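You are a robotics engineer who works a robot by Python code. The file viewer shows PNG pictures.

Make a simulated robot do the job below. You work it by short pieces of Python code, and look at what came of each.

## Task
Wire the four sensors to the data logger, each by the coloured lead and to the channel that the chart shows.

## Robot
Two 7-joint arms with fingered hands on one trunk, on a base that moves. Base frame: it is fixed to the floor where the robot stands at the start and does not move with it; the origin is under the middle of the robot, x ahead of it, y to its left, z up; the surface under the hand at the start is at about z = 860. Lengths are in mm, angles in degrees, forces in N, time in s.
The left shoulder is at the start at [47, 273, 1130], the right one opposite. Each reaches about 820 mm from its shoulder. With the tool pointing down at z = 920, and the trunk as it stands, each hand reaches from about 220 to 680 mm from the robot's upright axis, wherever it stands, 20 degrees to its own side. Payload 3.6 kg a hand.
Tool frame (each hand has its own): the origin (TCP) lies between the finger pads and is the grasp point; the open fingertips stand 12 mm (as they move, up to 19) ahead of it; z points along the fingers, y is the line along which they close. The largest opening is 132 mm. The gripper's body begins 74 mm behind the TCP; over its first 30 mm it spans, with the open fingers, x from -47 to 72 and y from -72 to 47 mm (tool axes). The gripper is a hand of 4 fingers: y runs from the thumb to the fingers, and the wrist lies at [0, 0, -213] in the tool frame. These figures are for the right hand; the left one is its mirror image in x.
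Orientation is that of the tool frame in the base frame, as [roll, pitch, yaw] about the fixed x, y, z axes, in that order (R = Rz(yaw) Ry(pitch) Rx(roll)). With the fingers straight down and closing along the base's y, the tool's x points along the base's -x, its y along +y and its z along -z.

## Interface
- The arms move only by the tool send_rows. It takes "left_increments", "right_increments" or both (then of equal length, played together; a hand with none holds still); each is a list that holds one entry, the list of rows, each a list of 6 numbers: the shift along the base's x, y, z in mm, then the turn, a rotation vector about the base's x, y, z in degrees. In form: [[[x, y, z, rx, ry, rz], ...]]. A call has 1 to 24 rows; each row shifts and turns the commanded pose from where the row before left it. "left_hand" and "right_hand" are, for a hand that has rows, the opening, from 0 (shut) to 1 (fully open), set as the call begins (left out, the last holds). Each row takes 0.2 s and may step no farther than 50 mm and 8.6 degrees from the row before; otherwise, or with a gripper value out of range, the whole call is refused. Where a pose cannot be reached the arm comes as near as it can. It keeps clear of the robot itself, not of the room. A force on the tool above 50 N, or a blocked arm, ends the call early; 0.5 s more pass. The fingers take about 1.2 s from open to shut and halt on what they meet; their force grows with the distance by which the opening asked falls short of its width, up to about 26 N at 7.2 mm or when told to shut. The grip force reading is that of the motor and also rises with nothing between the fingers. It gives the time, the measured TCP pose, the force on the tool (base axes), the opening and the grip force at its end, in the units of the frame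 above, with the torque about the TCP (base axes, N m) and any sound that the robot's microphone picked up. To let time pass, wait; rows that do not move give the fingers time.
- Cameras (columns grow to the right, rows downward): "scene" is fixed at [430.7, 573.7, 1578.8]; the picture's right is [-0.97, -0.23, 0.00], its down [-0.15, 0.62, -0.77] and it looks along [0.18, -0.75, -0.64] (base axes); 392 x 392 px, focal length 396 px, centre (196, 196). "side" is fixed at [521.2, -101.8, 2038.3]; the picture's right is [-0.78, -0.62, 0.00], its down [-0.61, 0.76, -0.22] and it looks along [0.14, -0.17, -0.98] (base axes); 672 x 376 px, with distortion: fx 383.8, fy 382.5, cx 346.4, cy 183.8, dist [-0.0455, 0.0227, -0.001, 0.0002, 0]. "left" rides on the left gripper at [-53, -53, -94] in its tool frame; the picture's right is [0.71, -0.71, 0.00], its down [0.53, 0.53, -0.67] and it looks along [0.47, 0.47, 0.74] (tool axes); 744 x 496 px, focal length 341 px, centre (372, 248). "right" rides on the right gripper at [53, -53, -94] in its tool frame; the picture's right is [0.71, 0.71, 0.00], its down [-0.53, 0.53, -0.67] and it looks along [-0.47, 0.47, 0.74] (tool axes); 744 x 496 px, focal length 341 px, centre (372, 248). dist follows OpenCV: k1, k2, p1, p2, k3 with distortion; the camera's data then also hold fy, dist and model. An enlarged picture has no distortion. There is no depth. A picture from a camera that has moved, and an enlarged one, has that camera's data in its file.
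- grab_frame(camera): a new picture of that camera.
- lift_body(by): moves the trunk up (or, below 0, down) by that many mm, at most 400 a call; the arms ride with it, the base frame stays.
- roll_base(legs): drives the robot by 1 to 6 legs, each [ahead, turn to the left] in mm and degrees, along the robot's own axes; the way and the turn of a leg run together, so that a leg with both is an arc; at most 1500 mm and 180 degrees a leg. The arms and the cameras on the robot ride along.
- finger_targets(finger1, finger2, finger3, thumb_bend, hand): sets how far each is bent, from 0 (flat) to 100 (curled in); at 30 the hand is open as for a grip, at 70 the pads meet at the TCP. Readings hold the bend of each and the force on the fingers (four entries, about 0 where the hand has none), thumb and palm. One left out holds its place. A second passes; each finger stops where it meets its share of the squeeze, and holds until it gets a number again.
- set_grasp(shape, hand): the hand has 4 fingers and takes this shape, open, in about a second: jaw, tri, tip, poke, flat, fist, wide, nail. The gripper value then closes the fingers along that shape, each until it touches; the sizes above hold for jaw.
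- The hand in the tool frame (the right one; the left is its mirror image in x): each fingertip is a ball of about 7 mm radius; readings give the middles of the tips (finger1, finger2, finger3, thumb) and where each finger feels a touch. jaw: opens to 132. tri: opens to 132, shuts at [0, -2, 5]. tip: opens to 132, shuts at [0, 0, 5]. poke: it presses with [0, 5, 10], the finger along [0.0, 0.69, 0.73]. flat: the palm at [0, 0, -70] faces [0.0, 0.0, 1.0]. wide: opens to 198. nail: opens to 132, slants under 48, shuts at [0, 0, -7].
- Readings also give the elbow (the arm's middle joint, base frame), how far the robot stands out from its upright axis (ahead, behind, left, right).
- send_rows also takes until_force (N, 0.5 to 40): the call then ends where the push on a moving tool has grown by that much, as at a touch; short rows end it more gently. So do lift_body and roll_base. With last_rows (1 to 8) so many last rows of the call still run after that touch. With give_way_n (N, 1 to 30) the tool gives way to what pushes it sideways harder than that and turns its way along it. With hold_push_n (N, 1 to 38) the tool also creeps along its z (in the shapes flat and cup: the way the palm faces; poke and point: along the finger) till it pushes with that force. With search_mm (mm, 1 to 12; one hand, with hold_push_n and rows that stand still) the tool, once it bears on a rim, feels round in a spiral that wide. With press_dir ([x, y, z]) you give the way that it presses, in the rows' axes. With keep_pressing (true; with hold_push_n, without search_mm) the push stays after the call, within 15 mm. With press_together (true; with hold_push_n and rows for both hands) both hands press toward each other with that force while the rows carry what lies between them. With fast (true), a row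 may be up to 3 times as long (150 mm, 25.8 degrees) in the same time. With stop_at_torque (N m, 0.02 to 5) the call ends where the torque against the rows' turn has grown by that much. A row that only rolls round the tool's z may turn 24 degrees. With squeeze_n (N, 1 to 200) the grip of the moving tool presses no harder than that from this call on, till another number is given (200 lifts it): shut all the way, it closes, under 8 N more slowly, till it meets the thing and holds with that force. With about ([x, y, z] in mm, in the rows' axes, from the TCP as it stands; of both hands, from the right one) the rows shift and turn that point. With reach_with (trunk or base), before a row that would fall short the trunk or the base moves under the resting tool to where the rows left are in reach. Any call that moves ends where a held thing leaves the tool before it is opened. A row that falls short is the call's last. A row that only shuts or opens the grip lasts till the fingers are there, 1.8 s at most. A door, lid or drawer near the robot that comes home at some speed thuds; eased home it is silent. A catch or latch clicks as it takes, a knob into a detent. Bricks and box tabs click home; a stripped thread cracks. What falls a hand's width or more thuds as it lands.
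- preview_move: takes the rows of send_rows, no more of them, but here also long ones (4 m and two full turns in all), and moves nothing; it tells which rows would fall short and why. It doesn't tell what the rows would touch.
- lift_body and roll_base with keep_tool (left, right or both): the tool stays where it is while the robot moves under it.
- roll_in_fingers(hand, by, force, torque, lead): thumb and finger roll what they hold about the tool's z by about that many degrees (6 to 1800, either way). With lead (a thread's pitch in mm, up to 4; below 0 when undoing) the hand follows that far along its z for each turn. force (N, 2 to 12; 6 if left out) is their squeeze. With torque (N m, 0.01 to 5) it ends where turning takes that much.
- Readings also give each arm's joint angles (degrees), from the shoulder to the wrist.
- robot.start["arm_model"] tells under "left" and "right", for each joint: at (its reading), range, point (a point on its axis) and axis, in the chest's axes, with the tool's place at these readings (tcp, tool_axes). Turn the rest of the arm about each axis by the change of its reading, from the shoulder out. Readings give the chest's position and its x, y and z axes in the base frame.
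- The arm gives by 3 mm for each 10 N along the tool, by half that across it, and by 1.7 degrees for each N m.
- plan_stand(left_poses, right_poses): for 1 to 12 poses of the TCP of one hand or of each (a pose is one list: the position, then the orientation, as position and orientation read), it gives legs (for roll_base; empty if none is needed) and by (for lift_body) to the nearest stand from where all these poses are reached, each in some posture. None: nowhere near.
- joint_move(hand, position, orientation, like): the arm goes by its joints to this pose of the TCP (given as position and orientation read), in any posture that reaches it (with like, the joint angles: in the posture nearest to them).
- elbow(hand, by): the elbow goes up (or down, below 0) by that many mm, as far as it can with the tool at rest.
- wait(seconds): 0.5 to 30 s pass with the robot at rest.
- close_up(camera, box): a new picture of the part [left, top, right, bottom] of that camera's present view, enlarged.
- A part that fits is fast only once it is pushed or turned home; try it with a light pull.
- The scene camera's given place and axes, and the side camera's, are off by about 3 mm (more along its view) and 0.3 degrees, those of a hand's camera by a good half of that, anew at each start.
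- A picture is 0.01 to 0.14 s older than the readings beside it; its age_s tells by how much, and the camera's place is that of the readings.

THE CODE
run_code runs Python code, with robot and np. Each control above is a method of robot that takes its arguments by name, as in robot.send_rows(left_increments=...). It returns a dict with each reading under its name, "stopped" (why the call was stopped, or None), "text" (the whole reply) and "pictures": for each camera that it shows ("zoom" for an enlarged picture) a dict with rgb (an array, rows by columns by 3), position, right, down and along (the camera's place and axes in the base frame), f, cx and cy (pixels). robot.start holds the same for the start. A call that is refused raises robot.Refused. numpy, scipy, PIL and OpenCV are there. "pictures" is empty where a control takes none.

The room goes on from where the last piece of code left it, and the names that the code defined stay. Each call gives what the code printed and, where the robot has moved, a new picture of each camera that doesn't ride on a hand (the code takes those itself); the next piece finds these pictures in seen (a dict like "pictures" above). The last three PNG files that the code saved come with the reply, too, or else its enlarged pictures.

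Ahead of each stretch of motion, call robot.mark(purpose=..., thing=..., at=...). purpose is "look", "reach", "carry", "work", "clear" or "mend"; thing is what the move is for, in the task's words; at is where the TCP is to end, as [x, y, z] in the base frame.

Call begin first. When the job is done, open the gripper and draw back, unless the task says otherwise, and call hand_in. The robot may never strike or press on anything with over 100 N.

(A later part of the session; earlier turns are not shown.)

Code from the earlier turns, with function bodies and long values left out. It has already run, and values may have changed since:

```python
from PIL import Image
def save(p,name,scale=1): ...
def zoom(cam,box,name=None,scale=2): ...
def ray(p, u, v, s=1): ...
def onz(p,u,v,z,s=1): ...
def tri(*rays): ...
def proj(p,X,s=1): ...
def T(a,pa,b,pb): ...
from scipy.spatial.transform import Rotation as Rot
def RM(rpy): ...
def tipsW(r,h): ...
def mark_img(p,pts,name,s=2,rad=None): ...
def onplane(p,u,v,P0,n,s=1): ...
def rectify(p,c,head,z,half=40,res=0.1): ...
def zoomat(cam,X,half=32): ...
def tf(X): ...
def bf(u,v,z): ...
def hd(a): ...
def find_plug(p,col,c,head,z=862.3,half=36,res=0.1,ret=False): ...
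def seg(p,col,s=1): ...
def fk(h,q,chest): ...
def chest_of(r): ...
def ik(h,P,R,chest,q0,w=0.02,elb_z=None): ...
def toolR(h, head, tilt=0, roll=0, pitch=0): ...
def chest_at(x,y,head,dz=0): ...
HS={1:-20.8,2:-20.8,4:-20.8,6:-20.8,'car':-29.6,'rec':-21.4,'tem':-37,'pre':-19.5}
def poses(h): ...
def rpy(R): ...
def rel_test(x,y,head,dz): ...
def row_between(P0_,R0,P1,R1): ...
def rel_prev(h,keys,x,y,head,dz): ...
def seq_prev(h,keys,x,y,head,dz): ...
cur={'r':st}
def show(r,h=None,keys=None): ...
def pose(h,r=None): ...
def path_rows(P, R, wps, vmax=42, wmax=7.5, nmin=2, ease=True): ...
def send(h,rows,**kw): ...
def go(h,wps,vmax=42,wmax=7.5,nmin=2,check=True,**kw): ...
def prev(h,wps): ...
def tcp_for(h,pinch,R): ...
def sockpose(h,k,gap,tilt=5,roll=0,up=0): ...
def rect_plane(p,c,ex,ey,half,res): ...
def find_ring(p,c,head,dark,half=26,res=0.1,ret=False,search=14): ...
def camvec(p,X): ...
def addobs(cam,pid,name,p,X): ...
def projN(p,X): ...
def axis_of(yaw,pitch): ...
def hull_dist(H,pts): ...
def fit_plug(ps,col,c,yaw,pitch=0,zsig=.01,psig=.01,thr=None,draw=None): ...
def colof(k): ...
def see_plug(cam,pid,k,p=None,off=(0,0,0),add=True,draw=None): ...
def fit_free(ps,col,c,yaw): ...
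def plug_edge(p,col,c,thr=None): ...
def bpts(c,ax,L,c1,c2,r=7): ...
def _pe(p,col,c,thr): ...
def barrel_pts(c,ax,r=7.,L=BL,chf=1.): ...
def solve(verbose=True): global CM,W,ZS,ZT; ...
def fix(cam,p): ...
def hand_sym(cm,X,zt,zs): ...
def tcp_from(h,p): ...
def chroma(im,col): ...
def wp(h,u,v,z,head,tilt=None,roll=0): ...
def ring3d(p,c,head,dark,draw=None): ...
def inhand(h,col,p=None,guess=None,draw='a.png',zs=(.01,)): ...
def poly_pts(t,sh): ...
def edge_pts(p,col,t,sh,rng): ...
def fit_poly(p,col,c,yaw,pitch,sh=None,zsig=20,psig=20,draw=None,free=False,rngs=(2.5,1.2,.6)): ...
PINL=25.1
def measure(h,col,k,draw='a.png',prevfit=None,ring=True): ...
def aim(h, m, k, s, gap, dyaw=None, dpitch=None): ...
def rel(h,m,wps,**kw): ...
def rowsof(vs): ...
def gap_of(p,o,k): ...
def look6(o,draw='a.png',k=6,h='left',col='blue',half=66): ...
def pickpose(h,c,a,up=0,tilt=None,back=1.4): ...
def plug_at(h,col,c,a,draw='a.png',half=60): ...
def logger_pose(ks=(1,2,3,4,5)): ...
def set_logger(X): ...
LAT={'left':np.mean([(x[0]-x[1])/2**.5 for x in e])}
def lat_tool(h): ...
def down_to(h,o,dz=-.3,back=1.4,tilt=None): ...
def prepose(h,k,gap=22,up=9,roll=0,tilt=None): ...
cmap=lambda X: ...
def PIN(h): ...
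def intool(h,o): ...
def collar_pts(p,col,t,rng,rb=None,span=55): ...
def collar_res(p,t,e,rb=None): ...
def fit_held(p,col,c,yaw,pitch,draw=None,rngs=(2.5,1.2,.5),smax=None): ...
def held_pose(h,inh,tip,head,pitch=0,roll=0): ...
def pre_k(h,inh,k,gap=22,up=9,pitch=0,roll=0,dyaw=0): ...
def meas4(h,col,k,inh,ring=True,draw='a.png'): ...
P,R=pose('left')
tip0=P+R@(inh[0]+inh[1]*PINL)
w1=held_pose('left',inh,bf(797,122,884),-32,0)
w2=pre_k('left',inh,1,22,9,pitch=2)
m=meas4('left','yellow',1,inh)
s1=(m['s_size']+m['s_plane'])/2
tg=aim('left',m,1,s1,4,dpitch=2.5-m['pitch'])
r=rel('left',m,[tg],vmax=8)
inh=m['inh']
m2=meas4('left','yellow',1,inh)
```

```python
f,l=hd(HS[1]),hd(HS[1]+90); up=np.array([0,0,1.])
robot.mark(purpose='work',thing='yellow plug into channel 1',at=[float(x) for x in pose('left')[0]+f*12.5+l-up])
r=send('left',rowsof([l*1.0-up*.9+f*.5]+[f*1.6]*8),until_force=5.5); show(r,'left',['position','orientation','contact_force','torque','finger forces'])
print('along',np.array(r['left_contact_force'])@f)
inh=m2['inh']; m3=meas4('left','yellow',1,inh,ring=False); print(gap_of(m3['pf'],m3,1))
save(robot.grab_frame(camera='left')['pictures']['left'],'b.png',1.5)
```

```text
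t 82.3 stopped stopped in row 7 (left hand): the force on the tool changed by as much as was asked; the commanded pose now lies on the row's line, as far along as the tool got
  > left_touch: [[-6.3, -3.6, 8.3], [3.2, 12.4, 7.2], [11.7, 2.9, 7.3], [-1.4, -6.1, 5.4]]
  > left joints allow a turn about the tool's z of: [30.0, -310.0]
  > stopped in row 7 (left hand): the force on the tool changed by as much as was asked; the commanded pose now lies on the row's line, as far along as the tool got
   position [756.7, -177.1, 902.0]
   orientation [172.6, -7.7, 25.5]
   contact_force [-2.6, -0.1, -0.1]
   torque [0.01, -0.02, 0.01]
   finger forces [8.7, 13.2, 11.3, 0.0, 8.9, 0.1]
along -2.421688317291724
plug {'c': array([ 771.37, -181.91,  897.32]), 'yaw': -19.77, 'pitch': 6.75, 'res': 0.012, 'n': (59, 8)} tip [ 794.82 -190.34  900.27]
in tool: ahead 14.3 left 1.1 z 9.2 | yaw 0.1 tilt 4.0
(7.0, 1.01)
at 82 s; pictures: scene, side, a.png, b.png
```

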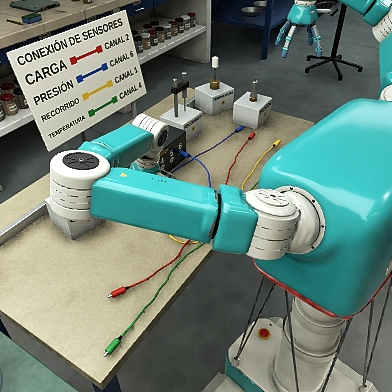

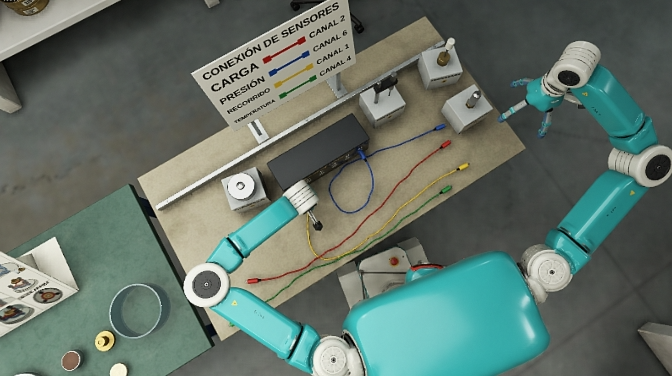

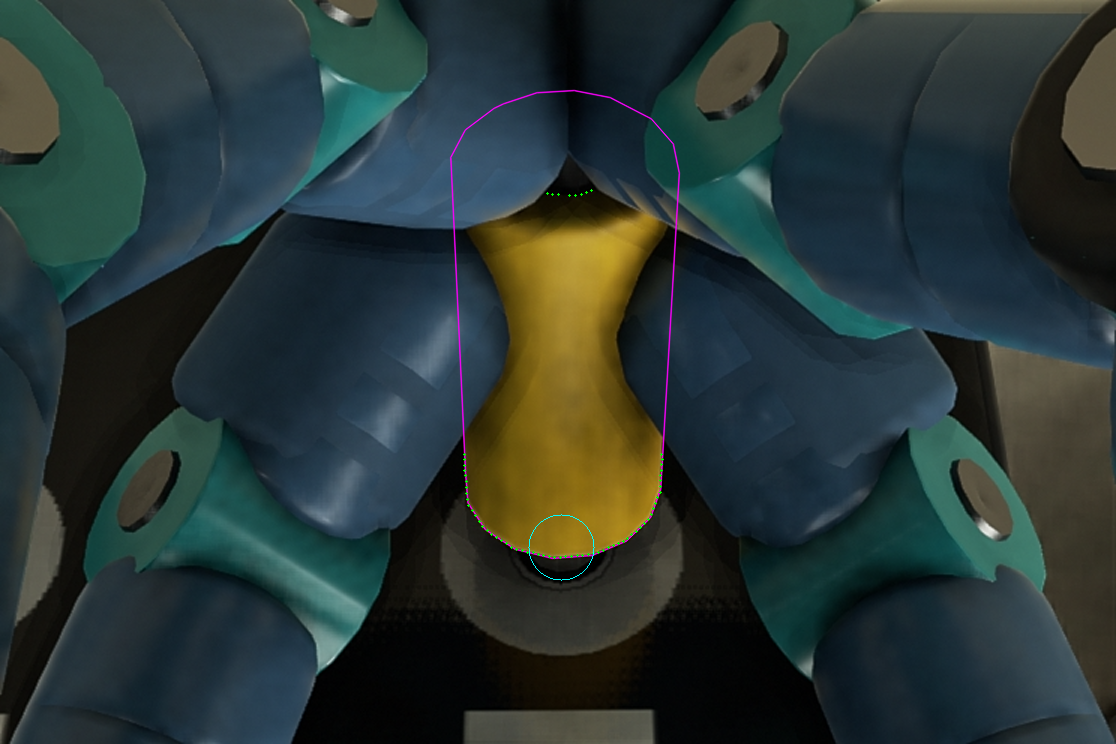

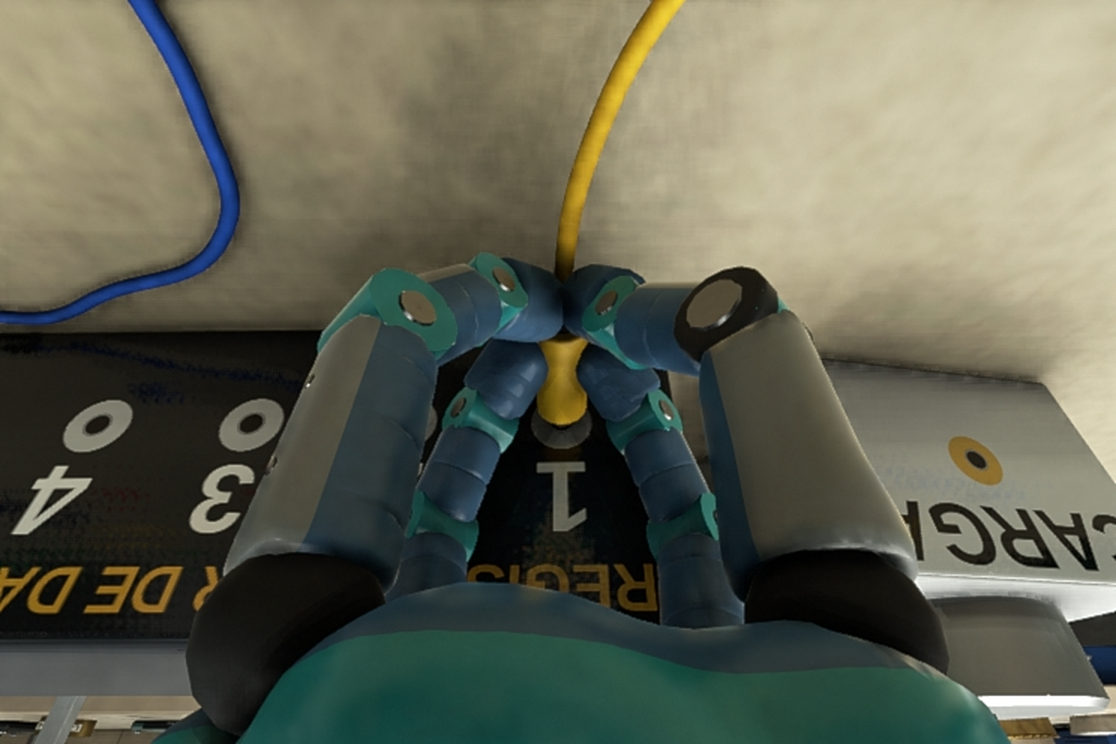

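```python
def turn_rows(h,pivot,rotvec,shift,n,P=None):
    if P is None: P=pose(h)[0]
    rows=[]; P0=np.array(P,float); prevP=P0
    for i in range(1,n+1):
        D=Rot.from_rotvec(np.radians(rotvec)*i/n).as_matrix(); Pn=pivot+D@(P0-pivot)+np.array(shift)*i/n
        rows.append([float(x) for x in [*(Pn-prevP),*(np.array(rotvec)/n)]]); prevP=Pn
    return rows
P,R=pose('left'); piv=P+R@np.array([7.4,7.4,8.])
r=send('left',turn_rows('left',piv,-l*4,up*3.0,4)); show(r,'left',['position','orientation','contact_force','torque','finger forces','fingertips'])
print('along',np.array(r['left_contact_force'])@f)
m4=meas4('left','yellow',1,m2['inh'],ring=False); print(gap_of(m4['pf'],m4,1))
```

```text
t 83.3 stopped None
  > left_touch: [[-5.8, -3.0, 7.0], [2.7, 12.6, 9.4], [13.8, 3.5, 9.7], [-2.1, -6.2, 5.6]]
  > left joints allow a turn about the tool's z of: [30.0, -310.0]
   position [756.2, -176.7, 902.8]
   orientation [170.1, -10.0, 26.0]
   contact_force [-2.1, 1.1, -3.9]
   torque [0.03, 0.15, -0.02]
   finger forces [9.7, 12.5, 12.2, 0.0, 10.0, 0.1]
   fingertips [[-8.3, -0.1, 2.8], [0.6, 14.0, 4.7], [14.8, -0.7, 5.0], [0.2, -7.6, 5.0]]
along -2.3452372197782423
plug {'c': array([ 770.51, -181.89,  899.85]), 'yaw': -19.95, 'pitch': 5.77, 'res': 0.015, 'n': (51, 9)} tip [ 793.98 -190.41  902.37]
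in tool: ahead 14.1 left 1.0 z 10.5 | yaw -0.1 tilt 8.4
(6.9, 0.98)
at 83 s; pictures: scene, side, a.png
```

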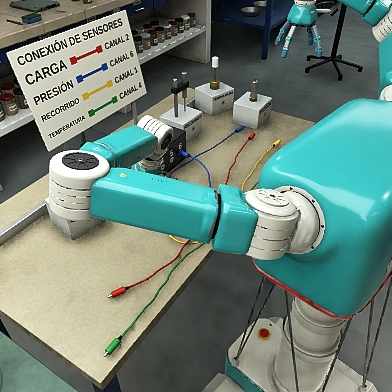

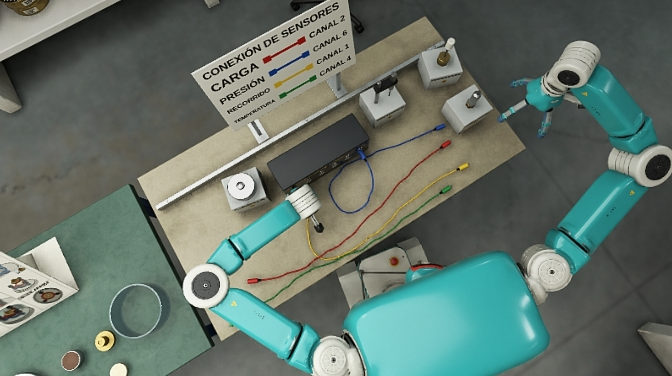

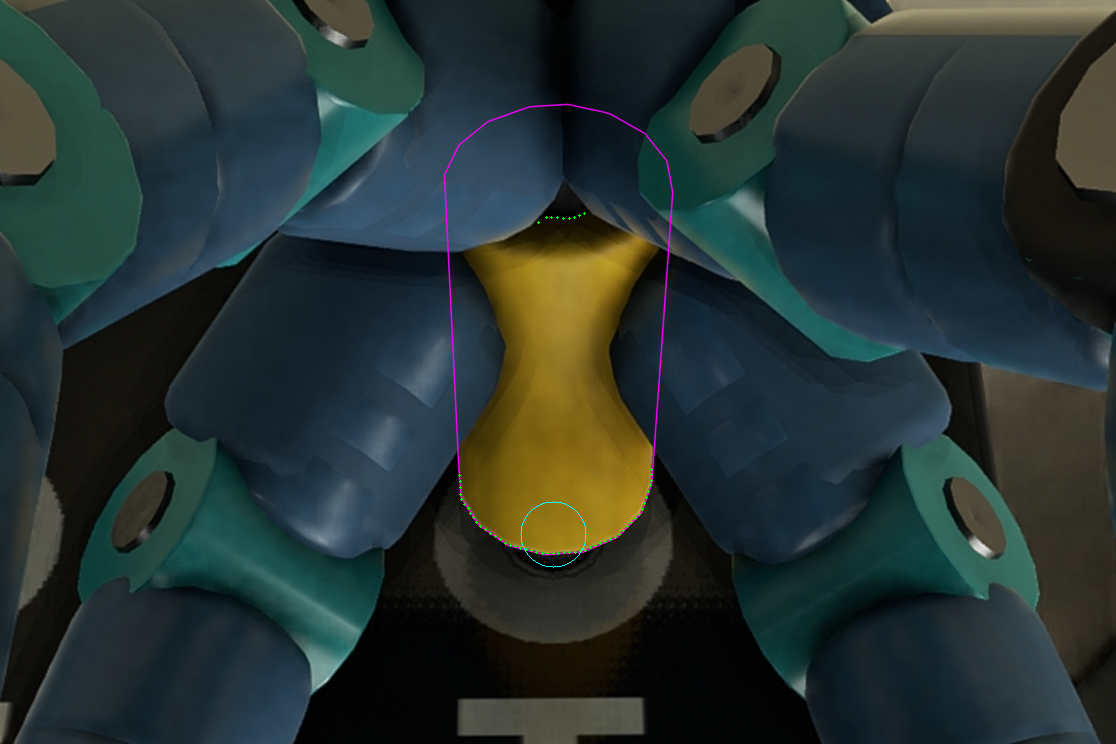

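```python
for mm in (m2,m3,m4):
    q=mm['pf']; 
    rr,im=find_ring(q,W[1],HS[1],True,half=20,search=6,ret=True); s,e=ring3d(q,W[1],HS[1],True)
    print('r',rr[1:],'| size: depth %.2f left %.2f up %.2f'%((mm['tip']-s)@f,(mm['tip']-s)@l,(mm['tip']-s)[2]),'| plane: depth %.2f up %.2f'%((mm['tip']-rr[0])@f,(mm['tip']-rr[0])[2]),gap_of(q,mm,1))
Image.fromarray(im).resize((800,800)).save('a.png')
p=zoomat('left',m4['tip']-f*4,26); a=np.asarray(p['rgb']).astype(np.float32); Image.fromarray(np.clip((a/255)**.6*300,0,255).astype(np.uint8)).resize((1116,744)).save('b.png')
save(zoomat('scene',W[1],40),'c.png',2)
print(cur['r']['text'])
```

```text
r (np.float64(9.123309914197778), 0.02881824177711856) | size: depth -2.00 left -1.13 up 0.37 | plane: depth -3.80 up 1.47 (10.6, 0.08)
r (np.float64(9.06647286408318), 0.03912213080275073) | size: depth 2.04 left -0.01 up 0.49 | plane: depth 1.06 up 1.09 (7.0, 1.01)
r (np.float64(9.075408302099218), 0.026754509470256593) | size: depth 1.53 left 0.00 up 0.72 | plane: depth 0.29 up 1.40 (6.9, 0.98)
time_s: 83.3
left_position: [756.2, -176.7, 902.8]
left_orientation: [170.1, -10.0, 26.0]
left_contact_force: [-2.1, 1.1, -3.9]
left_torque: [0.03, 0.15, -0.02]
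left_opening: 11.4
left_grasp_force: 12.3
left_shape: wide
left_bend: [70.0, 65.0, 65.0, 68.0]
left_finger forces: [9.7, 12.5, 12.2, 0.0, 10.0, 0.1]
left_fingertips: [[-8.3, -0.1, 2.8], [0.6, 14.0, 4.7], [14.8, -0.7, 5.0], [0.2, -7.6, 5.0]]
left_touch: [[-5.8, -3.0, 7.0], [2.7, 12.6, 9.4], [13.8, 3.5, 9.7], [-2.1, -6.2, 5.6]]
left_joint angles: [92.5, 62.1, -86.6, 117.0, -97.9, 75.5, -138.9]
left_elbow: [739.6, 120.9, 1174.6]
right_position: [414.1, -692.9, 1145.6]
right_orientation: [180.0, 0.0, 149.9]
right_contact_force: [0.4, 0.4, -0.3]
right_torque: [0.0, -0.01, -0.01]
right_opening: 131.8
right_grasp_force: 0.0
right_shape: jaw
right_bend: [30.0, 30.0, 30.0, 30.0]
right_finger forces: [0.0, 0.0, 0.0, 0.0, 0.1, 0.0]
right_fingertips: [[72.3, 0.3, 5.5], [0.1, 71.5, 4.8], [-71.7, -0.6, 4.7], [-0.5, -72.9, 5.7]]
right_joint angles: [99.7, 84.6, -62.5, 91.7, -68.8, 114.9, 125.4]
right_elbow: [155.9, -689.8, 1231.5]
left joints allow a turn about the tool's z of: [30.0, -310.0]
trunk travel left (down, up): [-374.0, 301.0]
robot x, y, heading: [249.1, -135.0, -30.1]
stands out: [503.0, 260.0, 534.0, 597.0]
chest position: [260.4, -138.6, 1096.3]
chest axes: [[0.8644, -0.5003, -0.0504], [0.501, 0.8655, -0.0001], [0.0437, -0.0252, 0.9987]]
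at 83 s; pictures: a.png, b.png, c.png
```

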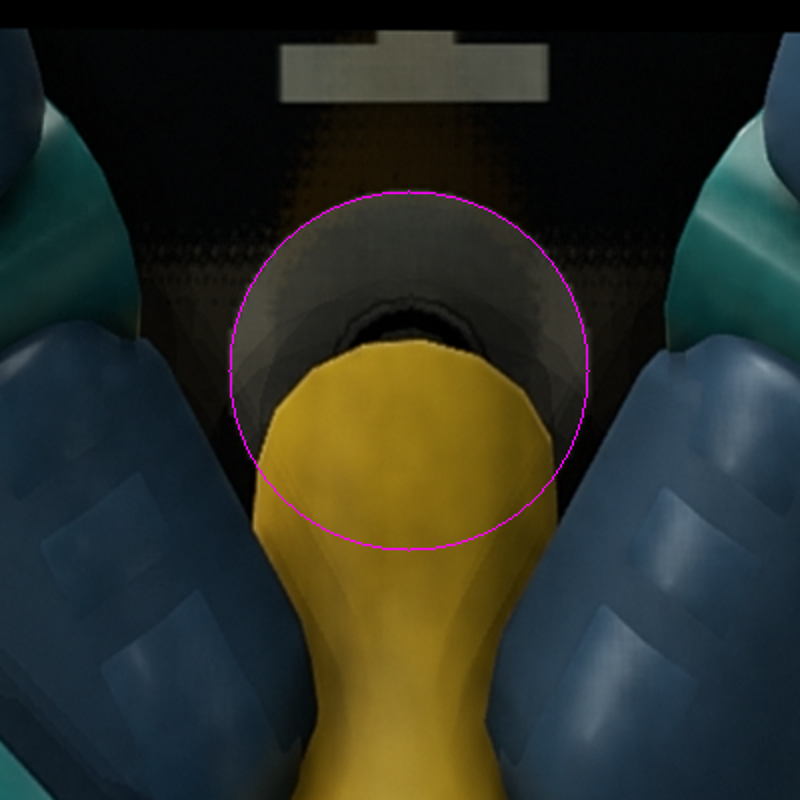

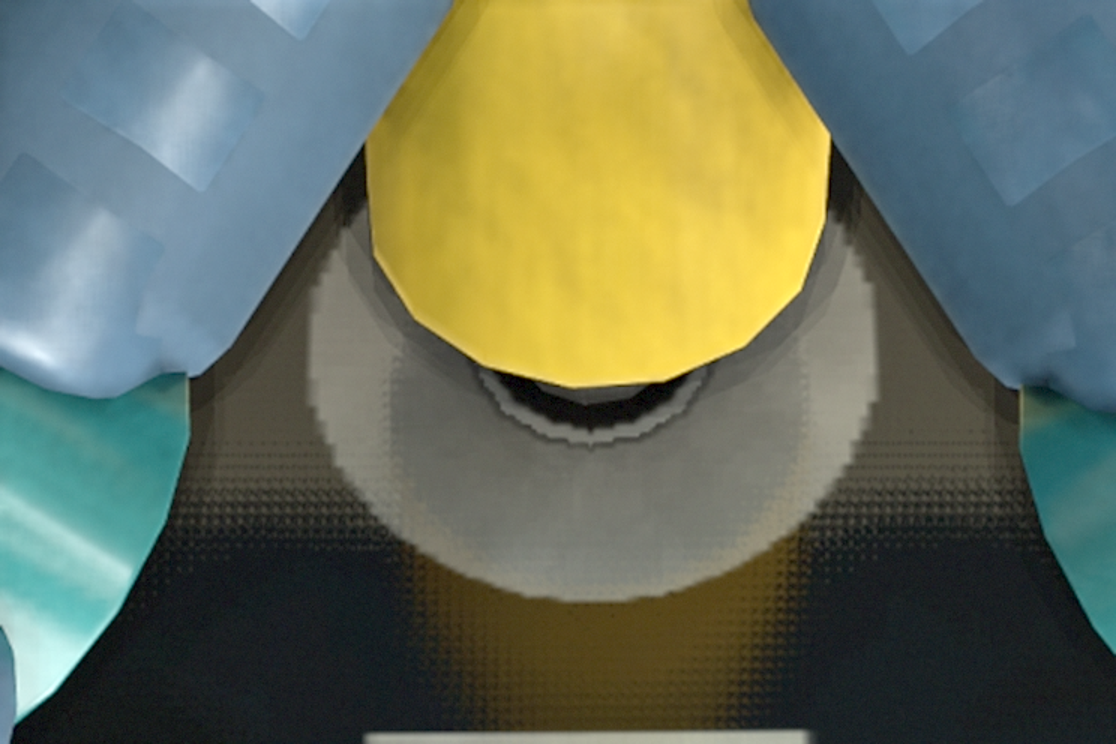

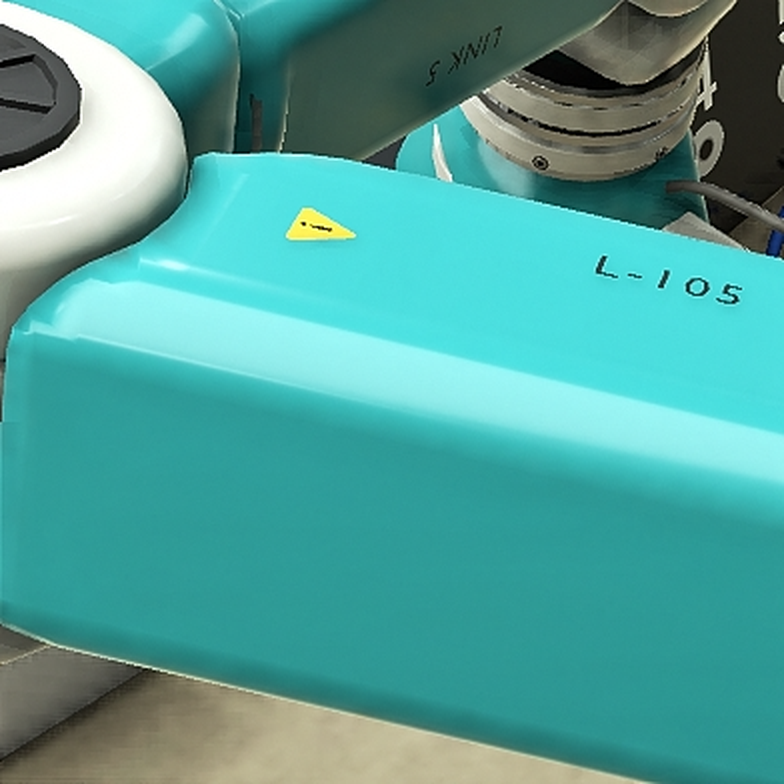

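```python
P,R=pose('left'); piv=P+R@(m4['inh'][0]+m4['inh'][1]*24)
r=send('left',turn_rows('left',piv,l*4.8,-up*1.3+f*.5+l*.3,4)); show(r,'left',['position','orientation','contact_force','torque','finger forces','fingertips'])
F=np.array(r['left_contact_force']); print('along',F@f,'left',F@l,'up',F[2])
m5=meas4('left','yellow',1,m4['inh'],ring=False); print(gap_of(m5['pf'],m5,1))
s,e=ring3d(m5['pf'],W[1],HS[1],True); print((m5['tip']-s)@f,(m5['tip']-s)@l,(m5['tip']-s)[2])
```

```text
t 84.6 stopped None
  > left_touch: [[-6.0, -3.4, 8.1], [3.1, 11.9, 10.3], [12.9, 2.4, 10.3], [-1.5, -6.4, 6.3]]
  > left joints allow a turn about the tool's z of: [20.0, -310.0]
   position [755.7, -175.3, 906.6]
   orientation [173.4, -7.1, 25.4]
   contact_force [-5.3, 0.4, -1.0]
   torque [-0.02, 0.13, -0.09]
   finger forces [10.3, 14.5, 11.2, 0.1, 9.8, 0.0]
   fingertips [[-8.3, -0.1, 2.8], [0.6, 14.0, 4.7], [14.8, -0.7, 5.0], [0.2, -7.6, 5.0]]
along -5.135585387080633 left -1.3695848757940732 up -1.0
plug {'c': array([ 770.57, -180.63,  899.43]), 'yaw': -20.36, 'pitch': 1.33, 'res': 0.015, 'n': (51, 8)} tip [ 794.1  -189.36  900.01]
in tool: ahead 14.3 left 1.0 z 10.8 | yaw -0.5 tilt 8.5
(6.55, 1.03)
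1.8180098561886493 0.008683695293975311 0.686646882346281
at 85 s; pictures: scene, side, a.png
```

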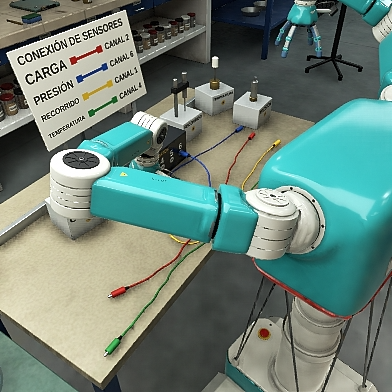

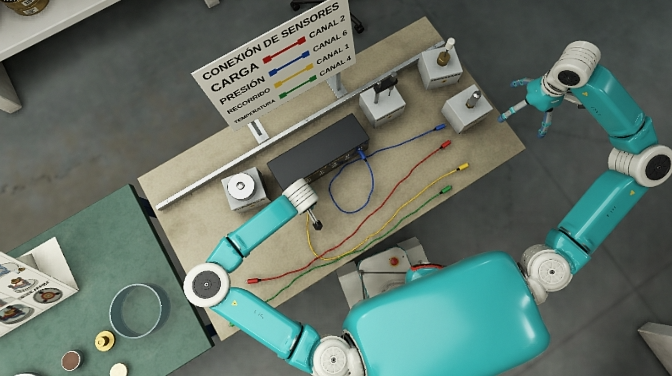

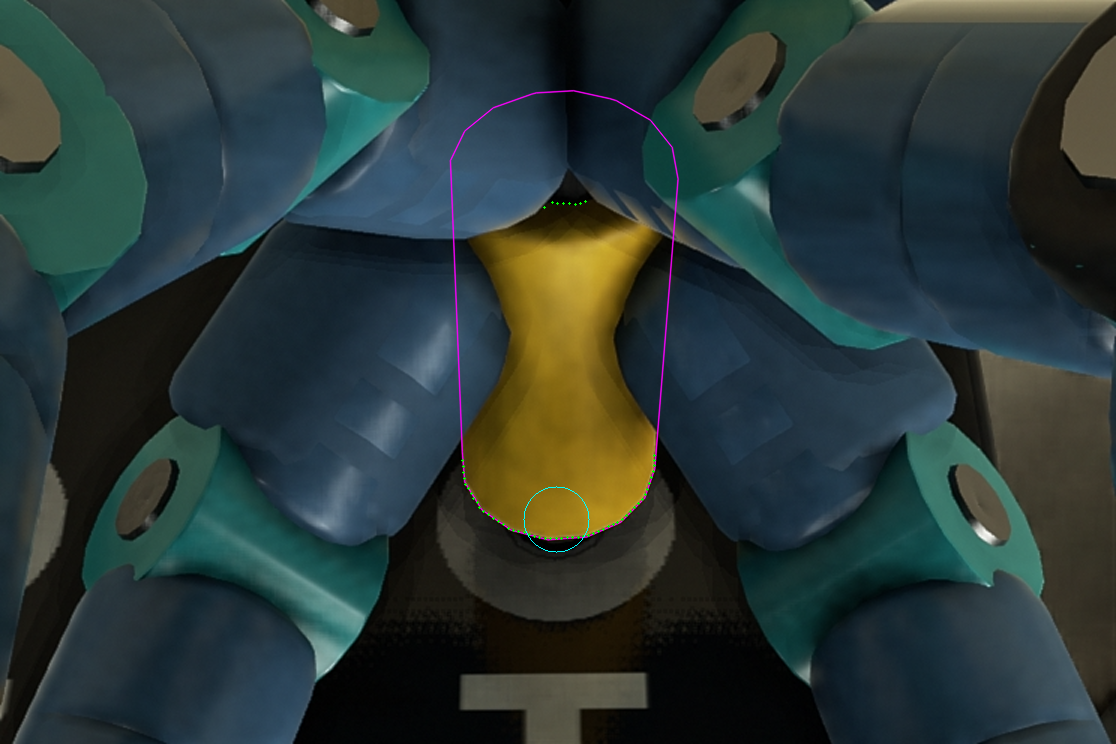

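```python
r=send('left',rowsof([f*1.2-l*.5-up*.5]+[f*1.5]*6),until_force=6.5); show(r,'left',['position','orientation','contact_force','torque','finger forces','fingertips'])
F=np.array(r['left_contact_force']); print('along',F@f,'left',F@l,'up',F[2])
m6=meas4('left','yellow',1,m5['inh'],ring=False); print(gap_of(m6['pf'],m6,1))
save(robot.grab_frame(camera='left')['pictures']['left'],'b.png',1.5)
```

```text
t 86.0 stopped stopped in row 5 (left hand): the force on the tool changed by as much as was asked; the commanded pose now lies on the row's line, as far along as the tool got
  > left_touch: [[-5.9, -3.0, 7.8], [2.4, 11.7, 10.4], [13.0, 3.7, 10.2], [-1.8, -6.0, 5.6]]
  > left joints allow a turn about the tool's z of: [20.0, -310.0]
  > stopped in row 5 (left hand): the force on the tool changed by as much as was asked; the commanded pose now lies on the row's line, as far along as the tool got
   position [758.0, -176.6, 905.3]
   orientation [173.8, -7.0, 25.6]
   contact_force [-2.5, 1.3, -0.3]
   torque [0.04, 0.0, -0.02]
   finger forces [10.6, 13.0, 12.4, 0.0, 9.2, 0.0]
   fingertips [[-8.3, -0.1, 2.8], [0.6, 14.0, 4.7], [14.8, -0.7, 5.0], [0.2, -7.6, 5.0]]
along -2.7888094052576076 left 0.40316510407860306 up -0.3
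plug {'c': array([ 773.54, -181.21,  900.48]), 'yaw': -19.93, 'pitch': 1.83, 'res': 0.012, 'n': (52, 8)} tip [ 797.12 -189.76  901.28]
in tool: ahead 14.3 left 1.1 z 10.8 | yaw -0.2 tilt 7.7
(4.6, 0.92)
at 86 s; pictures: scene, side, a.png, b.png
```

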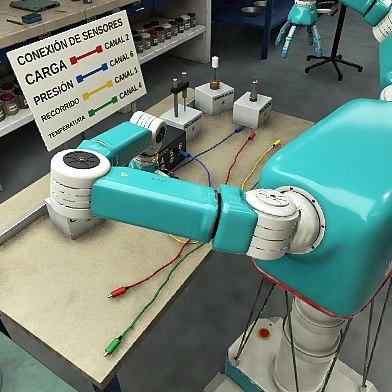

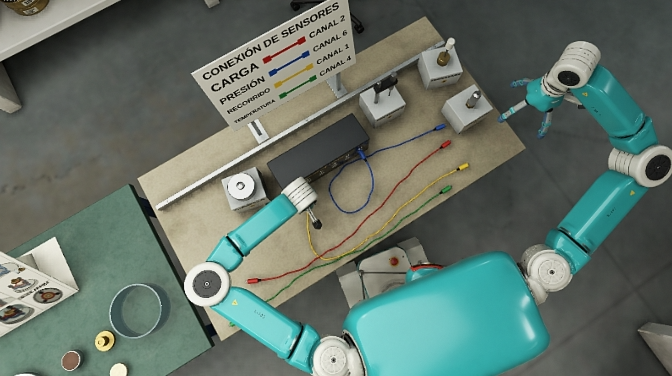

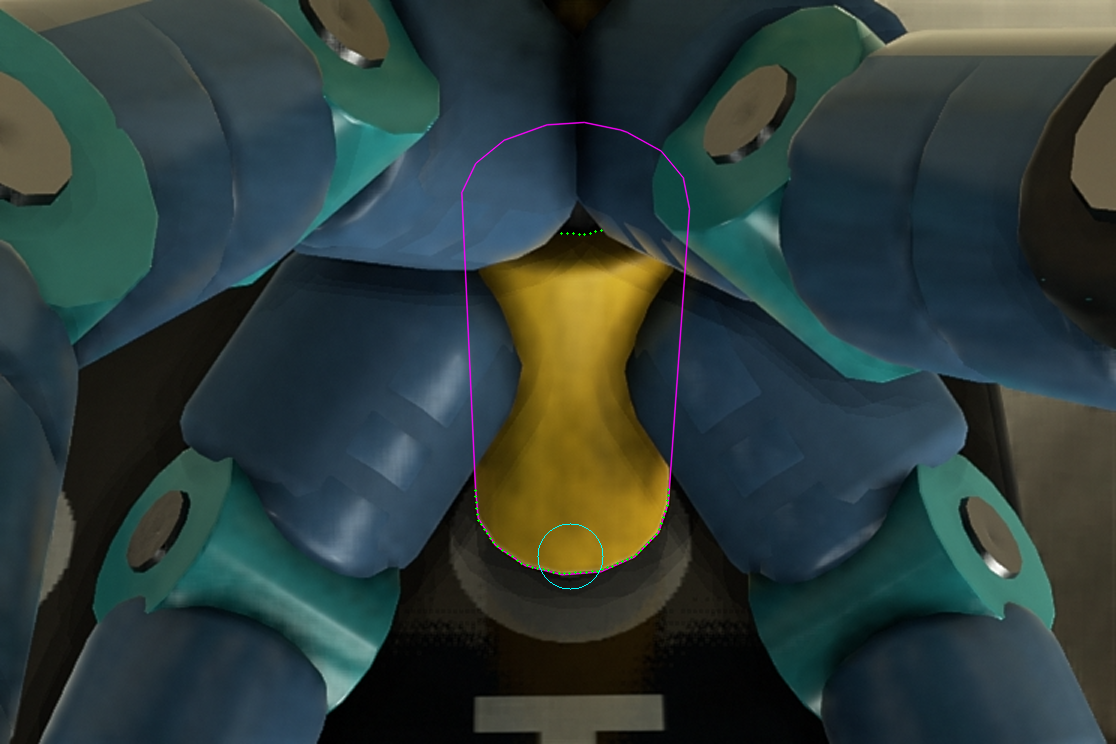

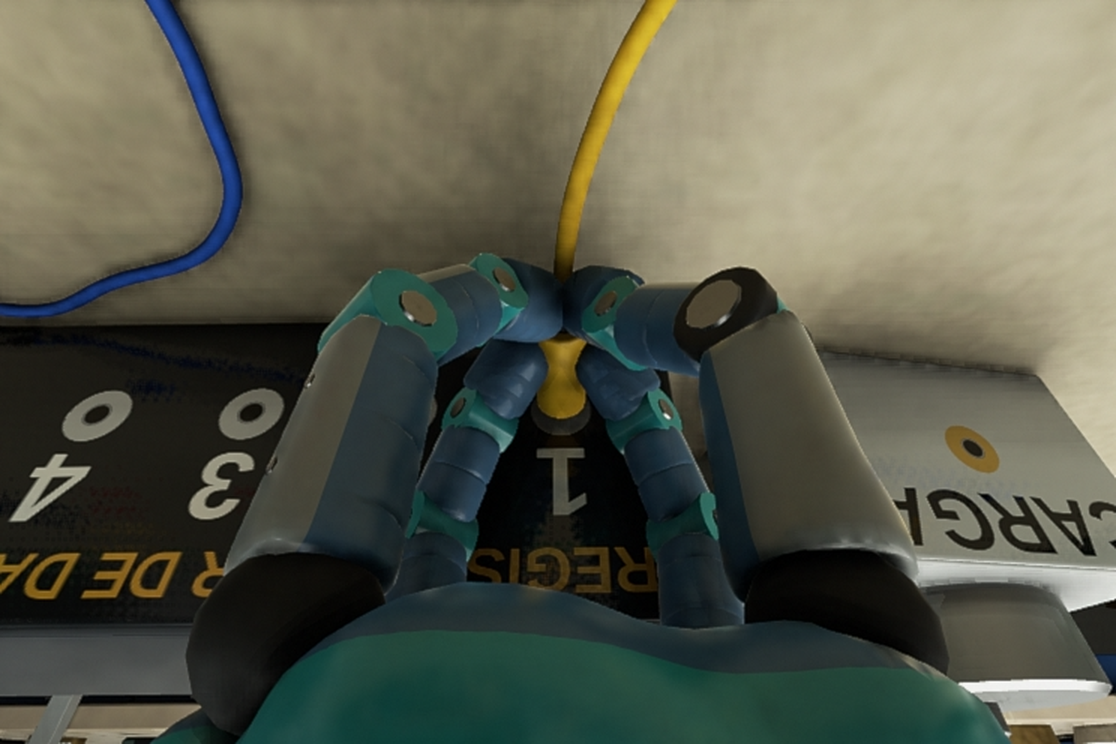

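```python
def regrip_pose(h,c,head,tilt=19,ahead=13,z=8.3,roll=0,pitch=0):
    R=toolR(h,head,tilt,roll,pitch); Ft=np.array([1 if h=='left' else -1,1,0])/2**.5
    return np.array(c)-R@(Ft*ahead+lat_tool(h)*LAT[h]+np.array([0,0,z])),R
c=m6['tip']-f*PINL*1.0; c[2]=m6['c'][2]
tg=regrip_pose('left',c,HS[1]); print(tg[0]-m6['P'])
rows=path_rows(m6['P'],m6['R'],[tg],vmax=3,wmax=2.6); print(len(rows))
r=send('left',rows,left_hand=0.145); show(r,'left',['position','orientation','contact_force','finger forces','fingertips'])
m7=meas4('left','yellow',1,(tg[1].T@(c-tg[0]),tg[1].T@axis_of(HS[1],2)),ring=False); print(gap_of(m7['pf'],m7,1))
```

```text
[ 0.7  -0.7  -4.62]
4
t 87.1 stopped None
  > left joints allow a turn about the tool's z of: [40.0, -320.0]
   position [759.6, -178.7, 901.9]
   orientation [166.1, -13.9, 27.3]
   contact_force [0.6, -0.3, -0.4]
   finger forces [0.0, 0.0, 0.0, 0.0, 0.0, 0.0]
   fingertips [[-21.3, 0.1, 4.9], [0.2, 21.1, 5.1], [22.9, -0.3, 6.1], [-0.5, -21.5, 5.1]]
plug {'c': array([ 773.52, -182.66,  897.96]), 'yaw': -19.64, 'pitch': 4.12, 'res': 0.019, 'n': (79, 23)} tip [ 797.1  -191.07  899.76]
in tool: ahead 12.6 left 2.1 z 10.0 | yaw -0.4 tilt 15.4
(4.8, 1.05)
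at 87 s; pictures: scene, side, a.png
```

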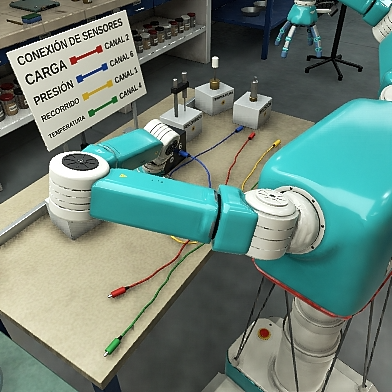

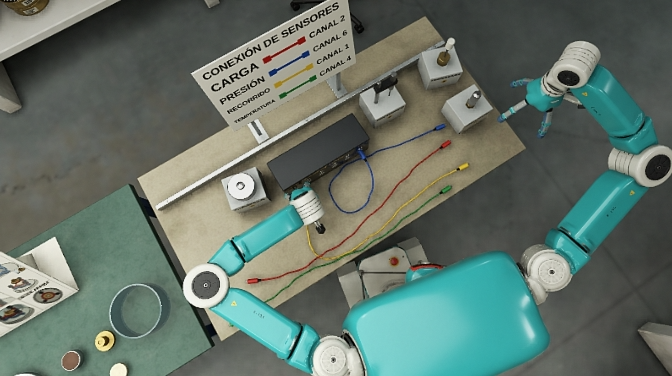

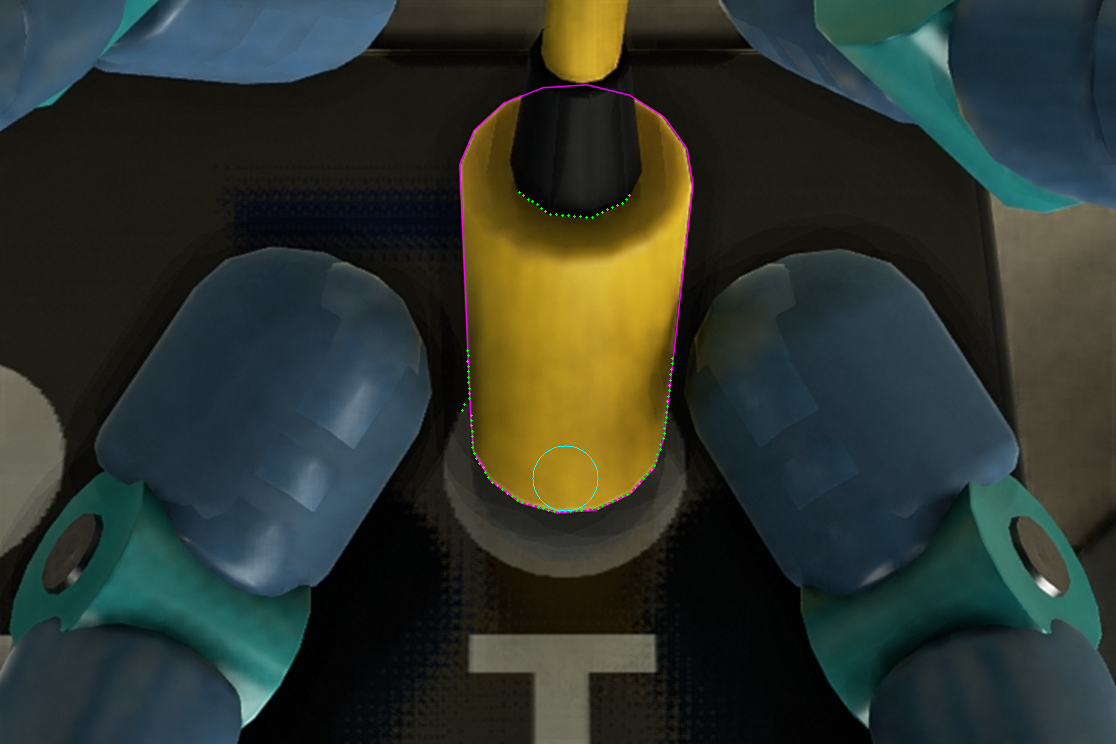

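```python
r=send('left',rowsof([-up*1.5+l*.8-f*.5,[0,0,0],[0,0,0],[0,0,0]]),left_hand=0,squeeze_n=12); show(r,'left',['position','contact_force','torque','finger forces','fingertips'])
m8=meas4('left','yellow',1,m7['inh'],ring=False); print(gap_of(m8['pf'],m8,1))
```

```text
t 88.4 stopped None
  > left_mean force: [-0.04, 0.35, 0.3]
  > left_touch: [[-6.1, -1.9, 2.8], [3.1, 13.6, 6.3], [11.4, 3.2, 5.4], [-1.9, -5.7, 2.5]]
  > right_mean force: [0.1, 0.29, -0.14]
  > left joints allow a turn about the tool's z of: [40.0, -320.0]
   position [759.0, -176.9, 900.0]
   contact_force [-0.5, -0.2, -0.4]
   torque [-0.01, -0.02, -0.03]
   finger forces [3.3, 5.9, 5.6, 0.0, 3.8, 0.1]
   fingertips [[-10.4, 0.1, 4.9], [0.2, 16.3, 5.0], [15.0, 0.2, 5.0], [-0.4, -9.2, 4.8]]
plug {'c': array([ 771.32, -182.57,  900.74]), 'yaw': -19.09, 'pitch': -0.38, 'res': 0.013, 'n': (57, 23)} tip [ 795.03 -190.78  900.57]
in tool: ahead 14.1 left 0.3 z 7.1 | yaw 0.2 tilt 19.9
(4.25, 0.94)
at 89 s; pictures: scene, side, a.png
```

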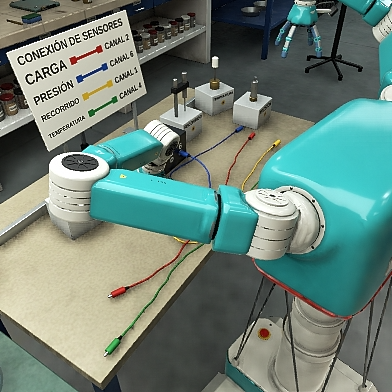

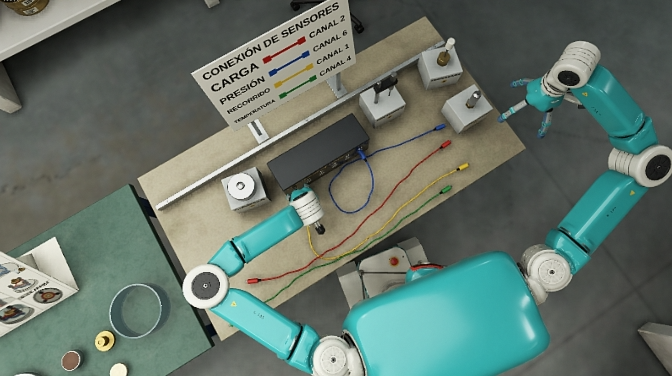

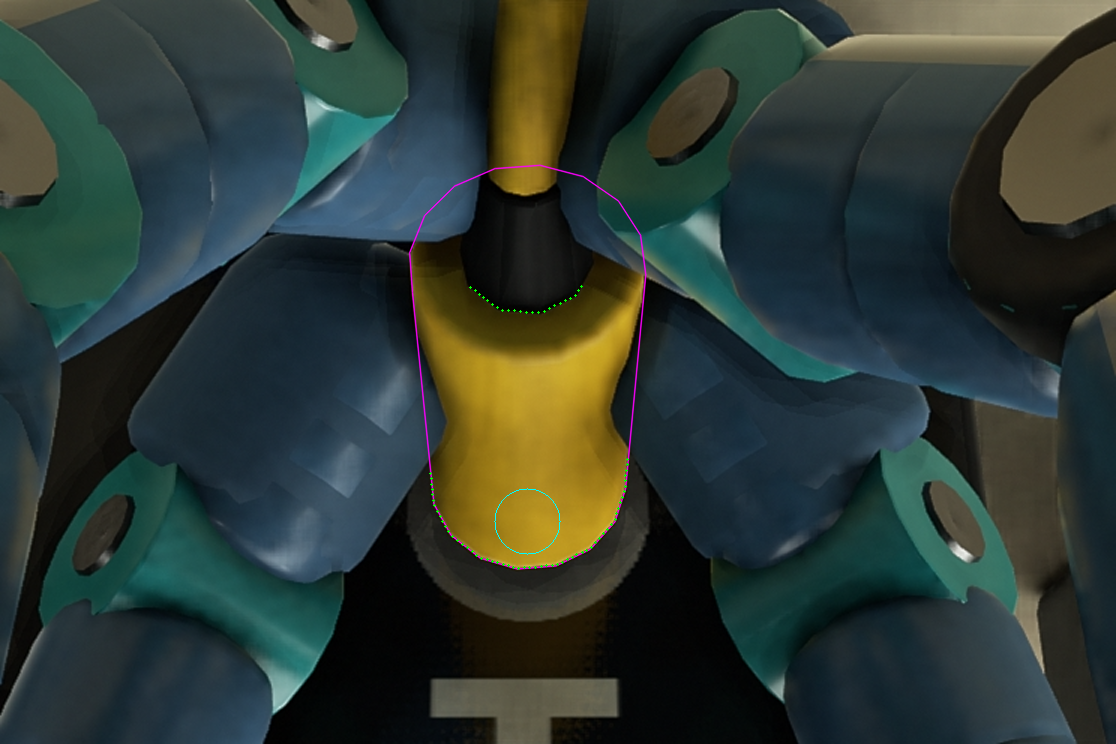

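```python
r=send('left',rowsof([f*1.5]*9),until_force=13.5); show(r,'left',['position','contact_force','torque','finger forces','fingertips'])
F=np.array(r['left_contact_force']); print('along',F@f,'left',F@l,'up',F[2])
m9=meas4('left','yellow',1,m8['inh'],ring=False); print(gap_of(m9['pf'],m9,1))
```

```text
t 91.4 stopped stopped in row 9 (left hand): the force on the tool changed by as much as was asked; the commanded pose now lies on the row's line, as far along as the tool got
  > left_touch: [[-5.0, -0.9, 1.4], [1.8, 12.3, 4.6], [11.1, 3.1, 4.4], [-1.3, -3.9, 1.7]]
  > left joints allow a turn about the tool's z of: [40.0, -320.0]
  > heard: snap
  > stopped in row 9 (left hand): the force on the tool changed by as much as was asked; the commanded pose now lies on the row's line, as far along as the tool got
   position [763.4, -179.4, 899.9]
   contact_force [-4.8, 2.0, 3.1]
   torque [-0.03, -0.11, -0.02]
   finger forces [8.2, 17.5, 16.6, 0.1, 9.0, 0.0]
   fingertips [[-8.3, 0.7, 4.1], [0.5, 15.6, 4.3], [13.9, 1.1, 5.4], [-0.3, -6.3, 4.9]]
along -5.191000257659765 left 0.305804390053926 up 3.1
plug {'c': array([ 777.59, -184.81,  901.03]), 'yaw': -18.94, 'pitch': -2.34, 'res': 0.016, 'n': (57, 23)} tip [ 801.31 -192.95  900.01]
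in tool: ahead 13.4 left 0.3 z 6.1 | yaw 0.6 tilt 21.7
(-0.9, 0.89)
at 91 s; pictures: scene, side, a.png
```

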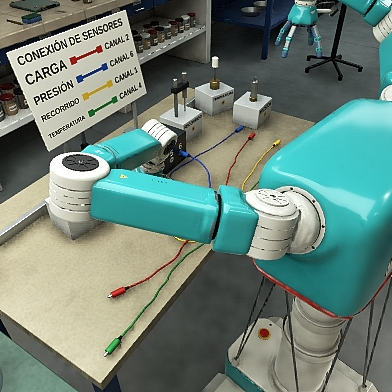

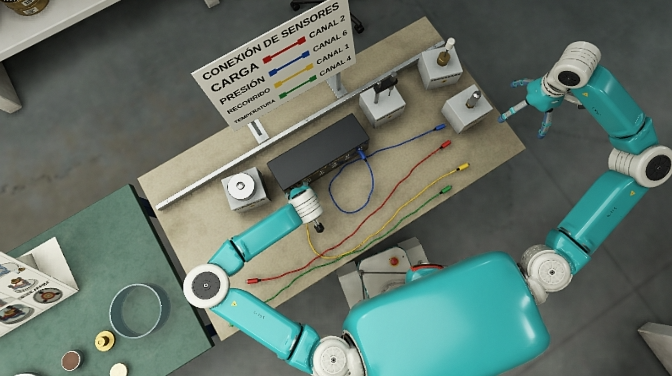

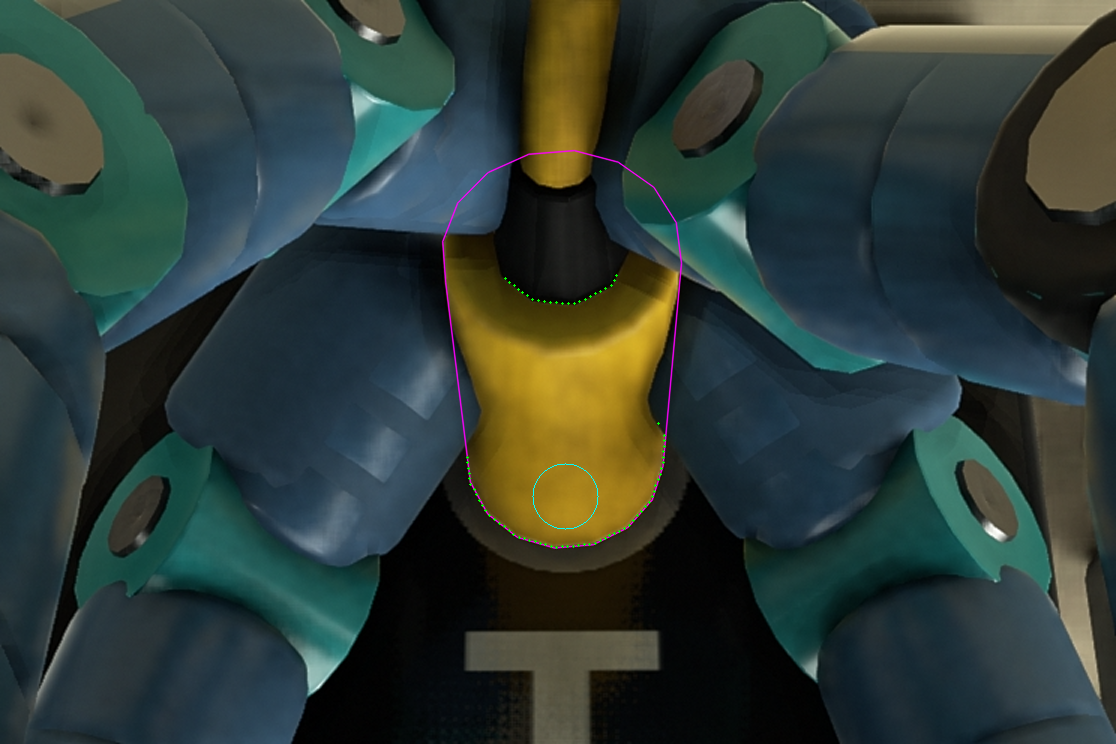

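```python
robot.mark(purpose='work',thing='light pull on the yellow plug in channel 1',at=[float(x) for x in pose('left')[0]-f*2])
r=send('left',rowsof([-f*1.7+up*.8,-f*1.7,-f*1.5,[0,0,0],[0,0,0]])); show(r,'left',['position','contact_force','finger forces'])
print('along',np.array(r['left_mean force'])@f)
m10=meas4('left','yellow',1,m9['inh'],ring=False); print(gap_of(m10['pf'],m10,1))
```

```text
t 92.9 stopped None
  > left_mean force: [2.79, -1.49, 0.68]
  > left_touch: [[-4.3, -0.1, 1.5], [3.4, 14.3, 4.6], [10.5, 3.0, 4.7], [-1.9, -3.4, 0.9]]
  > right_mean force: [0.14, 0.12, 0.07]
  > left joints allow a turn about the tool's z of: [40.0, -320.0]
   position [762.9, -178.8, 900.2]
   contact_force [3.0, -2.1, 0.7]
   finger forces [7.7, 14.1, 11.9, 0.1, 8.7, 0.1]
along 3.125234161140566
plug {'c': array([ 776.24, -184.12,  901.71]), 'yaw': -18.56, 'pitch': -4.19, 'res': 0.011, 'n': (54, 23)} tip [ 799.97 -192.09  899.87]
in tool: ahead 14.1 left 0.2 z 6.8 | yaw 0.7 tilt 24.1
(-1.15, 0.89)
at 93 s; pictures: scene, side, a.png
```

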